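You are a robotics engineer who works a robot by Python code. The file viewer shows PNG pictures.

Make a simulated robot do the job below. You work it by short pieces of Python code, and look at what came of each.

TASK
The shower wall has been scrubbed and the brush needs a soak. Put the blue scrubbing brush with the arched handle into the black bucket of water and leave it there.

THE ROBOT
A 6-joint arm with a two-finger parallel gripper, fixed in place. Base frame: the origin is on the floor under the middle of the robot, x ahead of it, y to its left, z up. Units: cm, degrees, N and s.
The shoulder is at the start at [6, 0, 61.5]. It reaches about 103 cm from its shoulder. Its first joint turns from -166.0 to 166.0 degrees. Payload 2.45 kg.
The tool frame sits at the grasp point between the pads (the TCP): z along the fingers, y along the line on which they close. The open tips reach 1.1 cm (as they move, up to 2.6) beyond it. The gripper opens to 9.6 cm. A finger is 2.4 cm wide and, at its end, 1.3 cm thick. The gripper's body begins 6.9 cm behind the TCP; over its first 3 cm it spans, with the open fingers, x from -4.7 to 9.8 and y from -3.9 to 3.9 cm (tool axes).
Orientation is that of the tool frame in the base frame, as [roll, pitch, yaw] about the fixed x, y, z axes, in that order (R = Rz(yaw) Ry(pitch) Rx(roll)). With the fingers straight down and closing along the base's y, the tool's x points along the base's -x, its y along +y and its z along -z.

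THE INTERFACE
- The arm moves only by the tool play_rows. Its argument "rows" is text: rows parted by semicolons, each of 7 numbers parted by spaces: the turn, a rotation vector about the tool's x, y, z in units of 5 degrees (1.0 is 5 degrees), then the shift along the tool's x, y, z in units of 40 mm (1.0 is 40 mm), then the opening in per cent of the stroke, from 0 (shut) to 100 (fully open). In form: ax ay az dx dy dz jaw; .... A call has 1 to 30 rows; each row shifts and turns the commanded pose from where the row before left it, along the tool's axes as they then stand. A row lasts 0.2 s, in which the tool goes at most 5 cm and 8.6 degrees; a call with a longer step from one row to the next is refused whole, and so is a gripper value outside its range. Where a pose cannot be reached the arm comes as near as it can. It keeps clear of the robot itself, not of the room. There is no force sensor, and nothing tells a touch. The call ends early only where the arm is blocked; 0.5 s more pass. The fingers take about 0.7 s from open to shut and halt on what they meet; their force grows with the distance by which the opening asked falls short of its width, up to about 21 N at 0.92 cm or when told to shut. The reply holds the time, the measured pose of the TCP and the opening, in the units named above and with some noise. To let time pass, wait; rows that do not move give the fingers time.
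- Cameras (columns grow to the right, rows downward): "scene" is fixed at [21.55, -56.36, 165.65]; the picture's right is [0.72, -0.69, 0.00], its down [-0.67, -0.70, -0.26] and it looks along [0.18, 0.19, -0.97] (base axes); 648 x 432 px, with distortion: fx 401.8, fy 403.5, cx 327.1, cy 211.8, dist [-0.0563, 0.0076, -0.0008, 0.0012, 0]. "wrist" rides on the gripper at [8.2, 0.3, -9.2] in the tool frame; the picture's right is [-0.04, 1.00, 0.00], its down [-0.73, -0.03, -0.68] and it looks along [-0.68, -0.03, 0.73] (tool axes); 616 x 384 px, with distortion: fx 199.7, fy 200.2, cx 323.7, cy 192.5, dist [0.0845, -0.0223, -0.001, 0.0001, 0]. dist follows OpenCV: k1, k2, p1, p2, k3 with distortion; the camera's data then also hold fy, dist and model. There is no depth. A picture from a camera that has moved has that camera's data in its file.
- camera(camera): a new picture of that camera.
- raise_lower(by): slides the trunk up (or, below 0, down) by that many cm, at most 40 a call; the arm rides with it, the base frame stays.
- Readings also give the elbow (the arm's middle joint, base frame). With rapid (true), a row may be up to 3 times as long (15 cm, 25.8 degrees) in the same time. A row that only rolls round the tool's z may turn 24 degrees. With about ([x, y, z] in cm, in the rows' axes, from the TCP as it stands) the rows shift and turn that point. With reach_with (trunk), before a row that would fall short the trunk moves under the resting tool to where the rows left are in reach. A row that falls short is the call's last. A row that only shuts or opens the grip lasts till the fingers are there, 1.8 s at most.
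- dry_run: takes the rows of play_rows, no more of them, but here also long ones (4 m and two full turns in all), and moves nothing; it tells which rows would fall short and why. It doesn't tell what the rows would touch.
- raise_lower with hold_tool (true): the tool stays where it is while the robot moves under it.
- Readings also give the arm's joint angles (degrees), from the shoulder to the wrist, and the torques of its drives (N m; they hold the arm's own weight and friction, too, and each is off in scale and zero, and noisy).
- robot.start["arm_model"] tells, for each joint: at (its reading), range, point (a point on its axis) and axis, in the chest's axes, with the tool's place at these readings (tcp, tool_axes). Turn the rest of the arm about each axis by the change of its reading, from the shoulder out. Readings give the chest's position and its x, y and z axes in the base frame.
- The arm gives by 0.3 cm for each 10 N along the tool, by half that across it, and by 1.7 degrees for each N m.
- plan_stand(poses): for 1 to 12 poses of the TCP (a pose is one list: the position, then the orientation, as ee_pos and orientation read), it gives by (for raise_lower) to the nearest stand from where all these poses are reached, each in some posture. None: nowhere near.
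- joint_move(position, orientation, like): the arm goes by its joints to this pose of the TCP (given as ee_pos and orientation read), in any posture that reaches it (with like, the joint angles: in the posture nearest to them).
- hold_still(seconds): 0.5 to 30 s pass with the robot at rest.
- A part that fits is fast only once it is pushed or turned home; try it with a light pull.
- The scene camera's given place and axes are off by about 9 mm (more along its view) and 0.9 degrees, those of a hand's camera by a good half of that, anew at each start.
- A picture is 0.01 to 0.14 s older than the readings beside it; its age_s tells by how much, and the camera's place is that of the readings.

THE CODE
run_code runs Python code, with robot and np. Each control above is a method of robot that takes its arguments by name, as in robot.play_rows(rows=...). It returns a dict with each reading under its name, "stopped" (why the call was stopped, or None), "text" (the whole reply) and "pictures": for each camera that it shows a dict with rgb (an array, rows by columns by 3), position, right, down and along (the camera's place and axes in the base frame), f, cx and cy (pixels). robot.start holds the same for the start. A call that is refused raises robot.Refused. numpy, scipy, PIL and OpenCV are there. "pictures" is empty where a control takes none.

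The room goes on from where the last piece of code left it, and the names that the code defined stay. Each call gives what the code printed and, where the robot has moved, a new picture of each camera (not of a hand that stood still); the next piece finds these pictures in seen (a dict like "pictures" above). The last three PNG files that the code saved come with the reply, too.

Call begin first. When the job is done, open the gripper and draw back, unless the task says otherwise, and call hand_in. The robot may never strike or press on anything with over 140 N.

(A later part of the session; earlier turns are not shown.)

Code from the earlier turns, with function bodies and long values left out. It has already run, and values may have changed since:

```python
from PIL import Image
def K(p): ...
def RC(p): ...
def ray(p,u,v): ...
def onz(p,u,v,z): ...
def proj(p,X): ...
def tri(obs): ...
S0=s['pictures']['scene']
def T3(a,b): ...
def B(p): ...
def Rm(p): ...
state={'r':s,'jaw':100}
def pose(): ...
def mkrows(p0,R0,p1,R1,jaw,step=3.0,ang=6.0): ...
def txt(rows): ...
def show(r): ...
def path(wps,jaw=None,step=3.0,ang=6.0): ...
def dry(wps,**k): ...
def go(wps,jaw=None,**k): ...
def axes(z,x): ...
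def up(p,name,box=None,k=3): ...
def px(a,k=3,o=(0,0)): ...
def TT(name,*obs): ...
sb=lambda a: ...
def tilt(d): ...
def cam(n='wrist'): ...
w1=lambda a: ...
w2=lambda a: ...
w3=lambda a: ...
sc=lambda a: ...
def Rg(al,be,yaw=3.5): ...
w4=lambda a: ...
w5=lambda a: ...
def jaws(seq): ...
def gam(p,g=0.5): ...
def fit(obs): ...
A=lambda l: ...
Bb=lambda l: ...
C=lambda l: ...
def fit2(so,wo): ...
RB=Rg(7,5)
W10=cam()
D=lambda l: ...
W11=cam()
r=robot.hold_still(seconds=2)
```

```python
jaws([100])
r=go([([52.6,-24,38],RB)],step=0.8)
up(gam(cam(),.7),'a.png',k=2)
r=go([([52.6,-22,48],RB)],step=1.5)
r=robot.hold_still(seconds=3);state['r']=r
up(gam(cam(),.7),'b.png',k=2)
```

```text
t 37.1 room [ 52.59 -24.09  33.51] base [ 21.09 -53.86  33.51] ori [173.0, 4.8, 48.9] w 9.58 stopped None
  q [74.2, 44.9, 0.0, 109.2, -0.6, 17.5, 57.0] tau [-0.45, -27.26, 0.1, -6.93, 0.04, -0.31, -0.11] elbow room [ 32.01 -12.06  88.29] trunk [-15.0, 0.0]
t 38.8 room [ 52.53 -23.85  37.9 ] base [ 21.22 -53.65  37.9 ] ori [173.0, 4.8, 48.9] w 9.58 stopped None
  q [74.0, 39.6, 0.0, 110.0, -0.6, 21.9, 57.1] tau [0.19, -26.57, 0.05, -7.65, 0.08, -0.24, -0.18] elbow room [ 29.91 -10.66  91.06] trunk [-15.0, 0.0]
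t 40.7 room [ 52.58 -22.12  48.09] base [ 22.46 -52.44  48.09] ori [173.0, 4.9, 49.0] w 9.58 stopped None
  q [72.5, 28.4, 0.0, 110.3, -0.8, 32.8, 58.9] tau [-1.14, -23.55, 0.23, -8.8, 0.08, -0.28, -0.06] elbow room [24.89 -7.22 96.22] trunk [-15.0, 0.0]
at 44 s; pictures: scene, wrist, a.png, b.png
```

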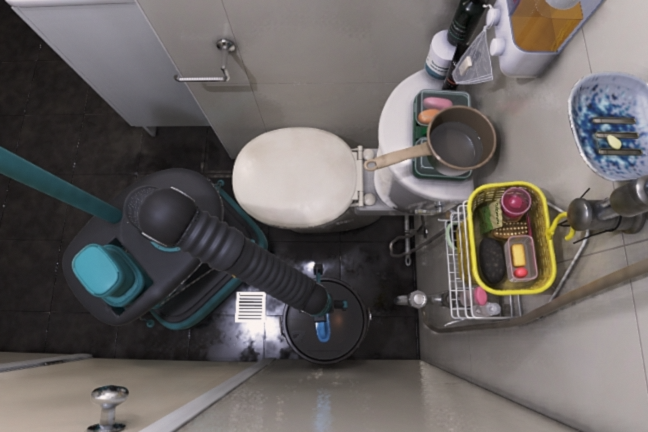

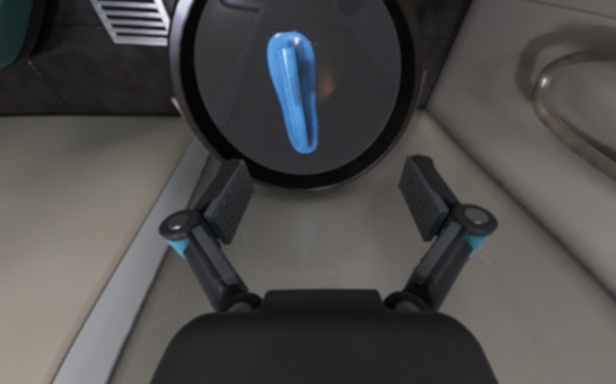

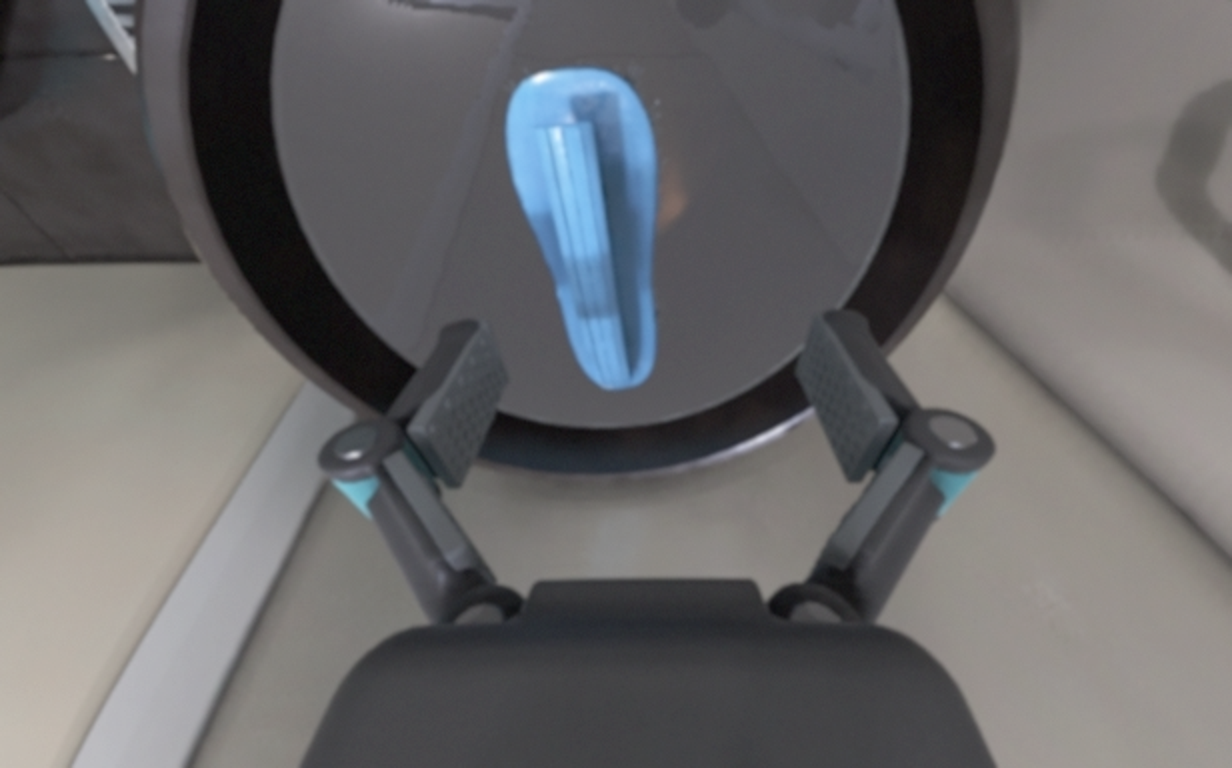

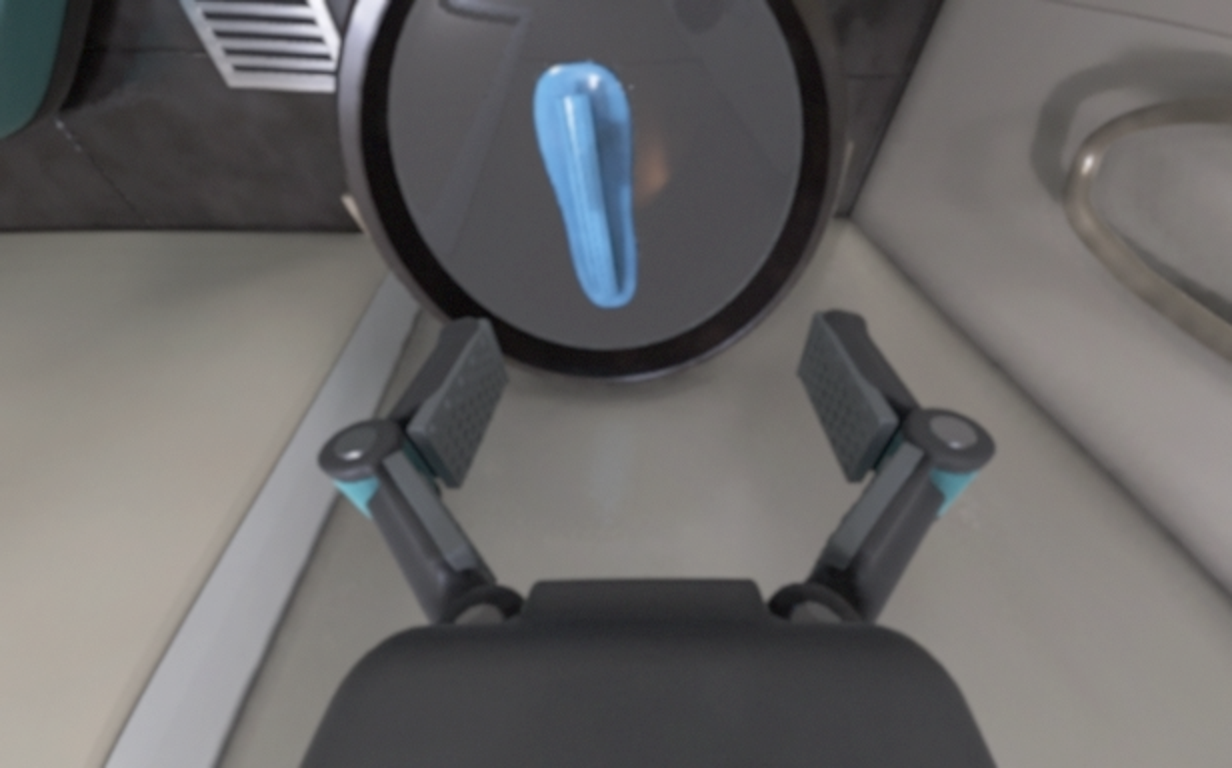

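```python
r=go([([48,-16,65],RB),([42,-5,82],RB)],step=3)
r=robot.hold_still(seconds=5);state['r']=r
SE=cam('scene')
Image.fromarray(np.hstack([S0['rgb'][:,250:],SE['rgb'][:,250:]])).resize((1592,864),Image.BICUBIC).save('a.png')
```

```text
t 47.2 room [42.32 -4.69 81.95] base [ 27.18 -32.77  81.95] ori [173.0, 5.3, 49.0] w 9.58 stopped None
  q [55.1, -9.2, 0.0, 104.2, -3.6, 77.0, 76.2] tau [0.12, -8.94, 0.17, -12.37, -0.01, -0.16, -0.15] elbow room [  1.72   4.81 103.27] trunk [-15.0, 0.0]
at 52 s; pictures: scene, wrist, a.png
```

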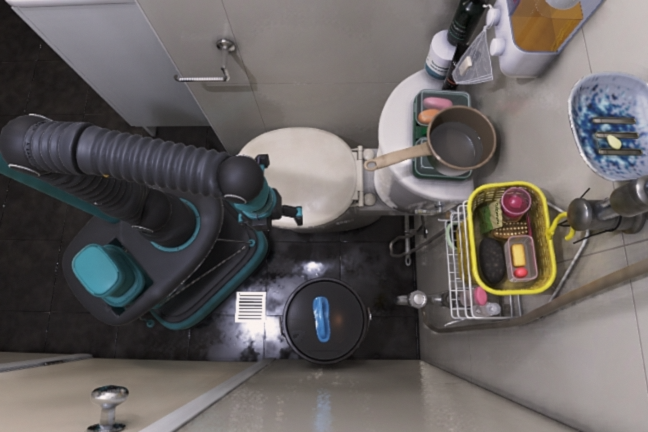

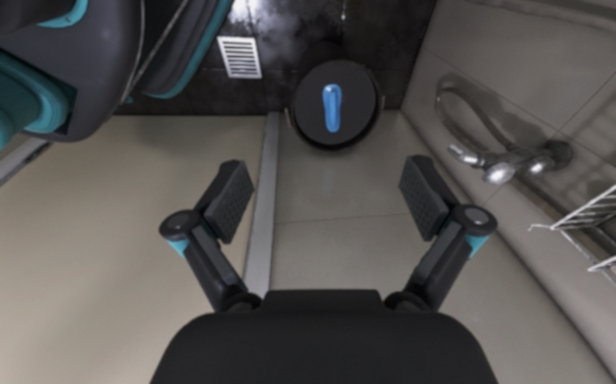

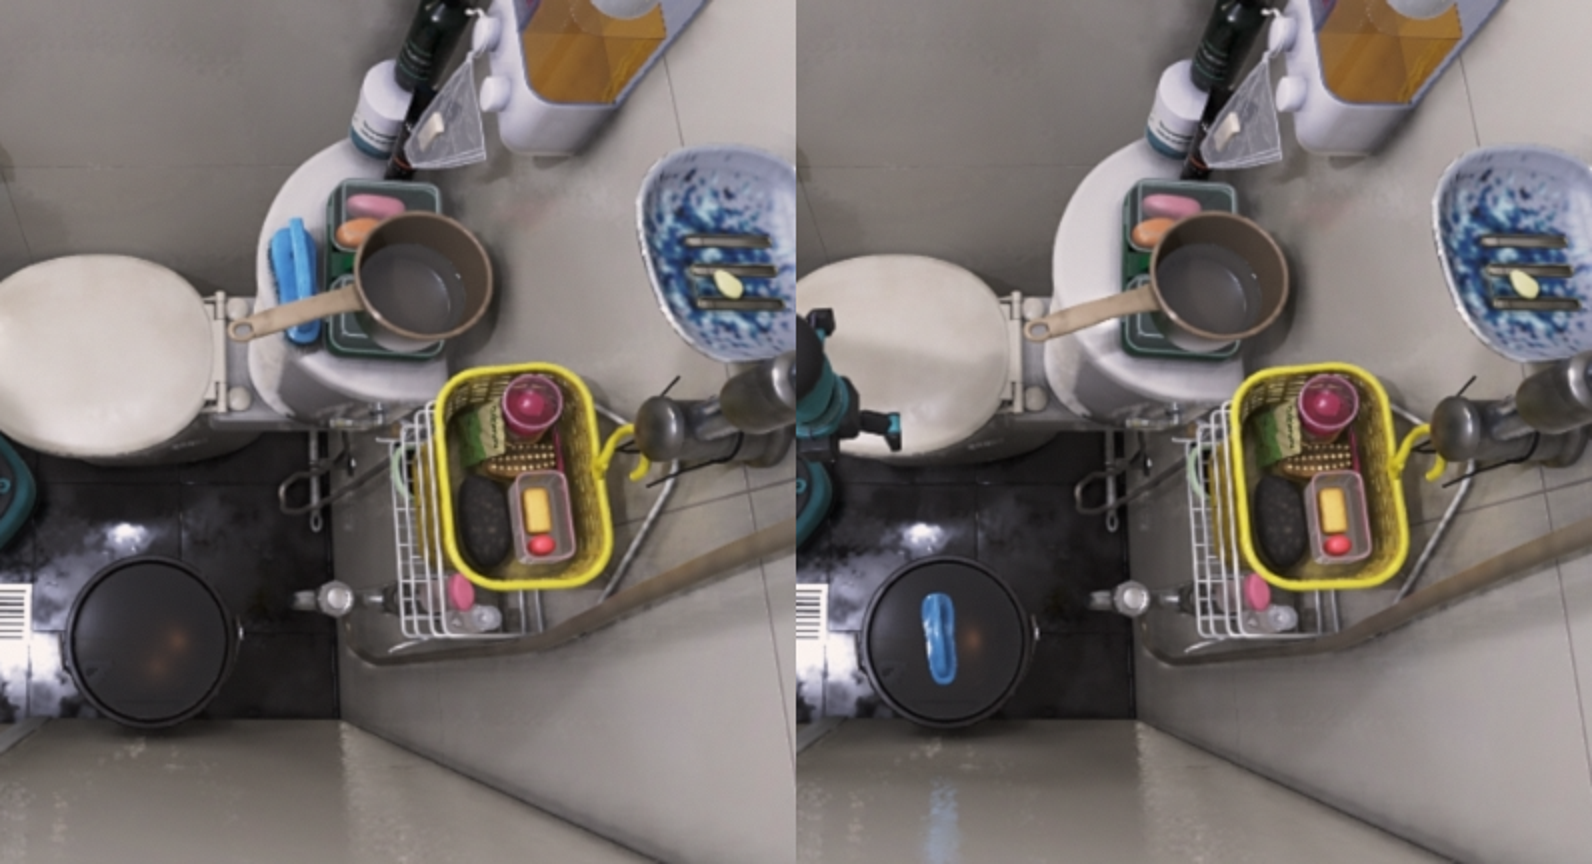

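Request:
hand_in()

```text
Handed in.
```

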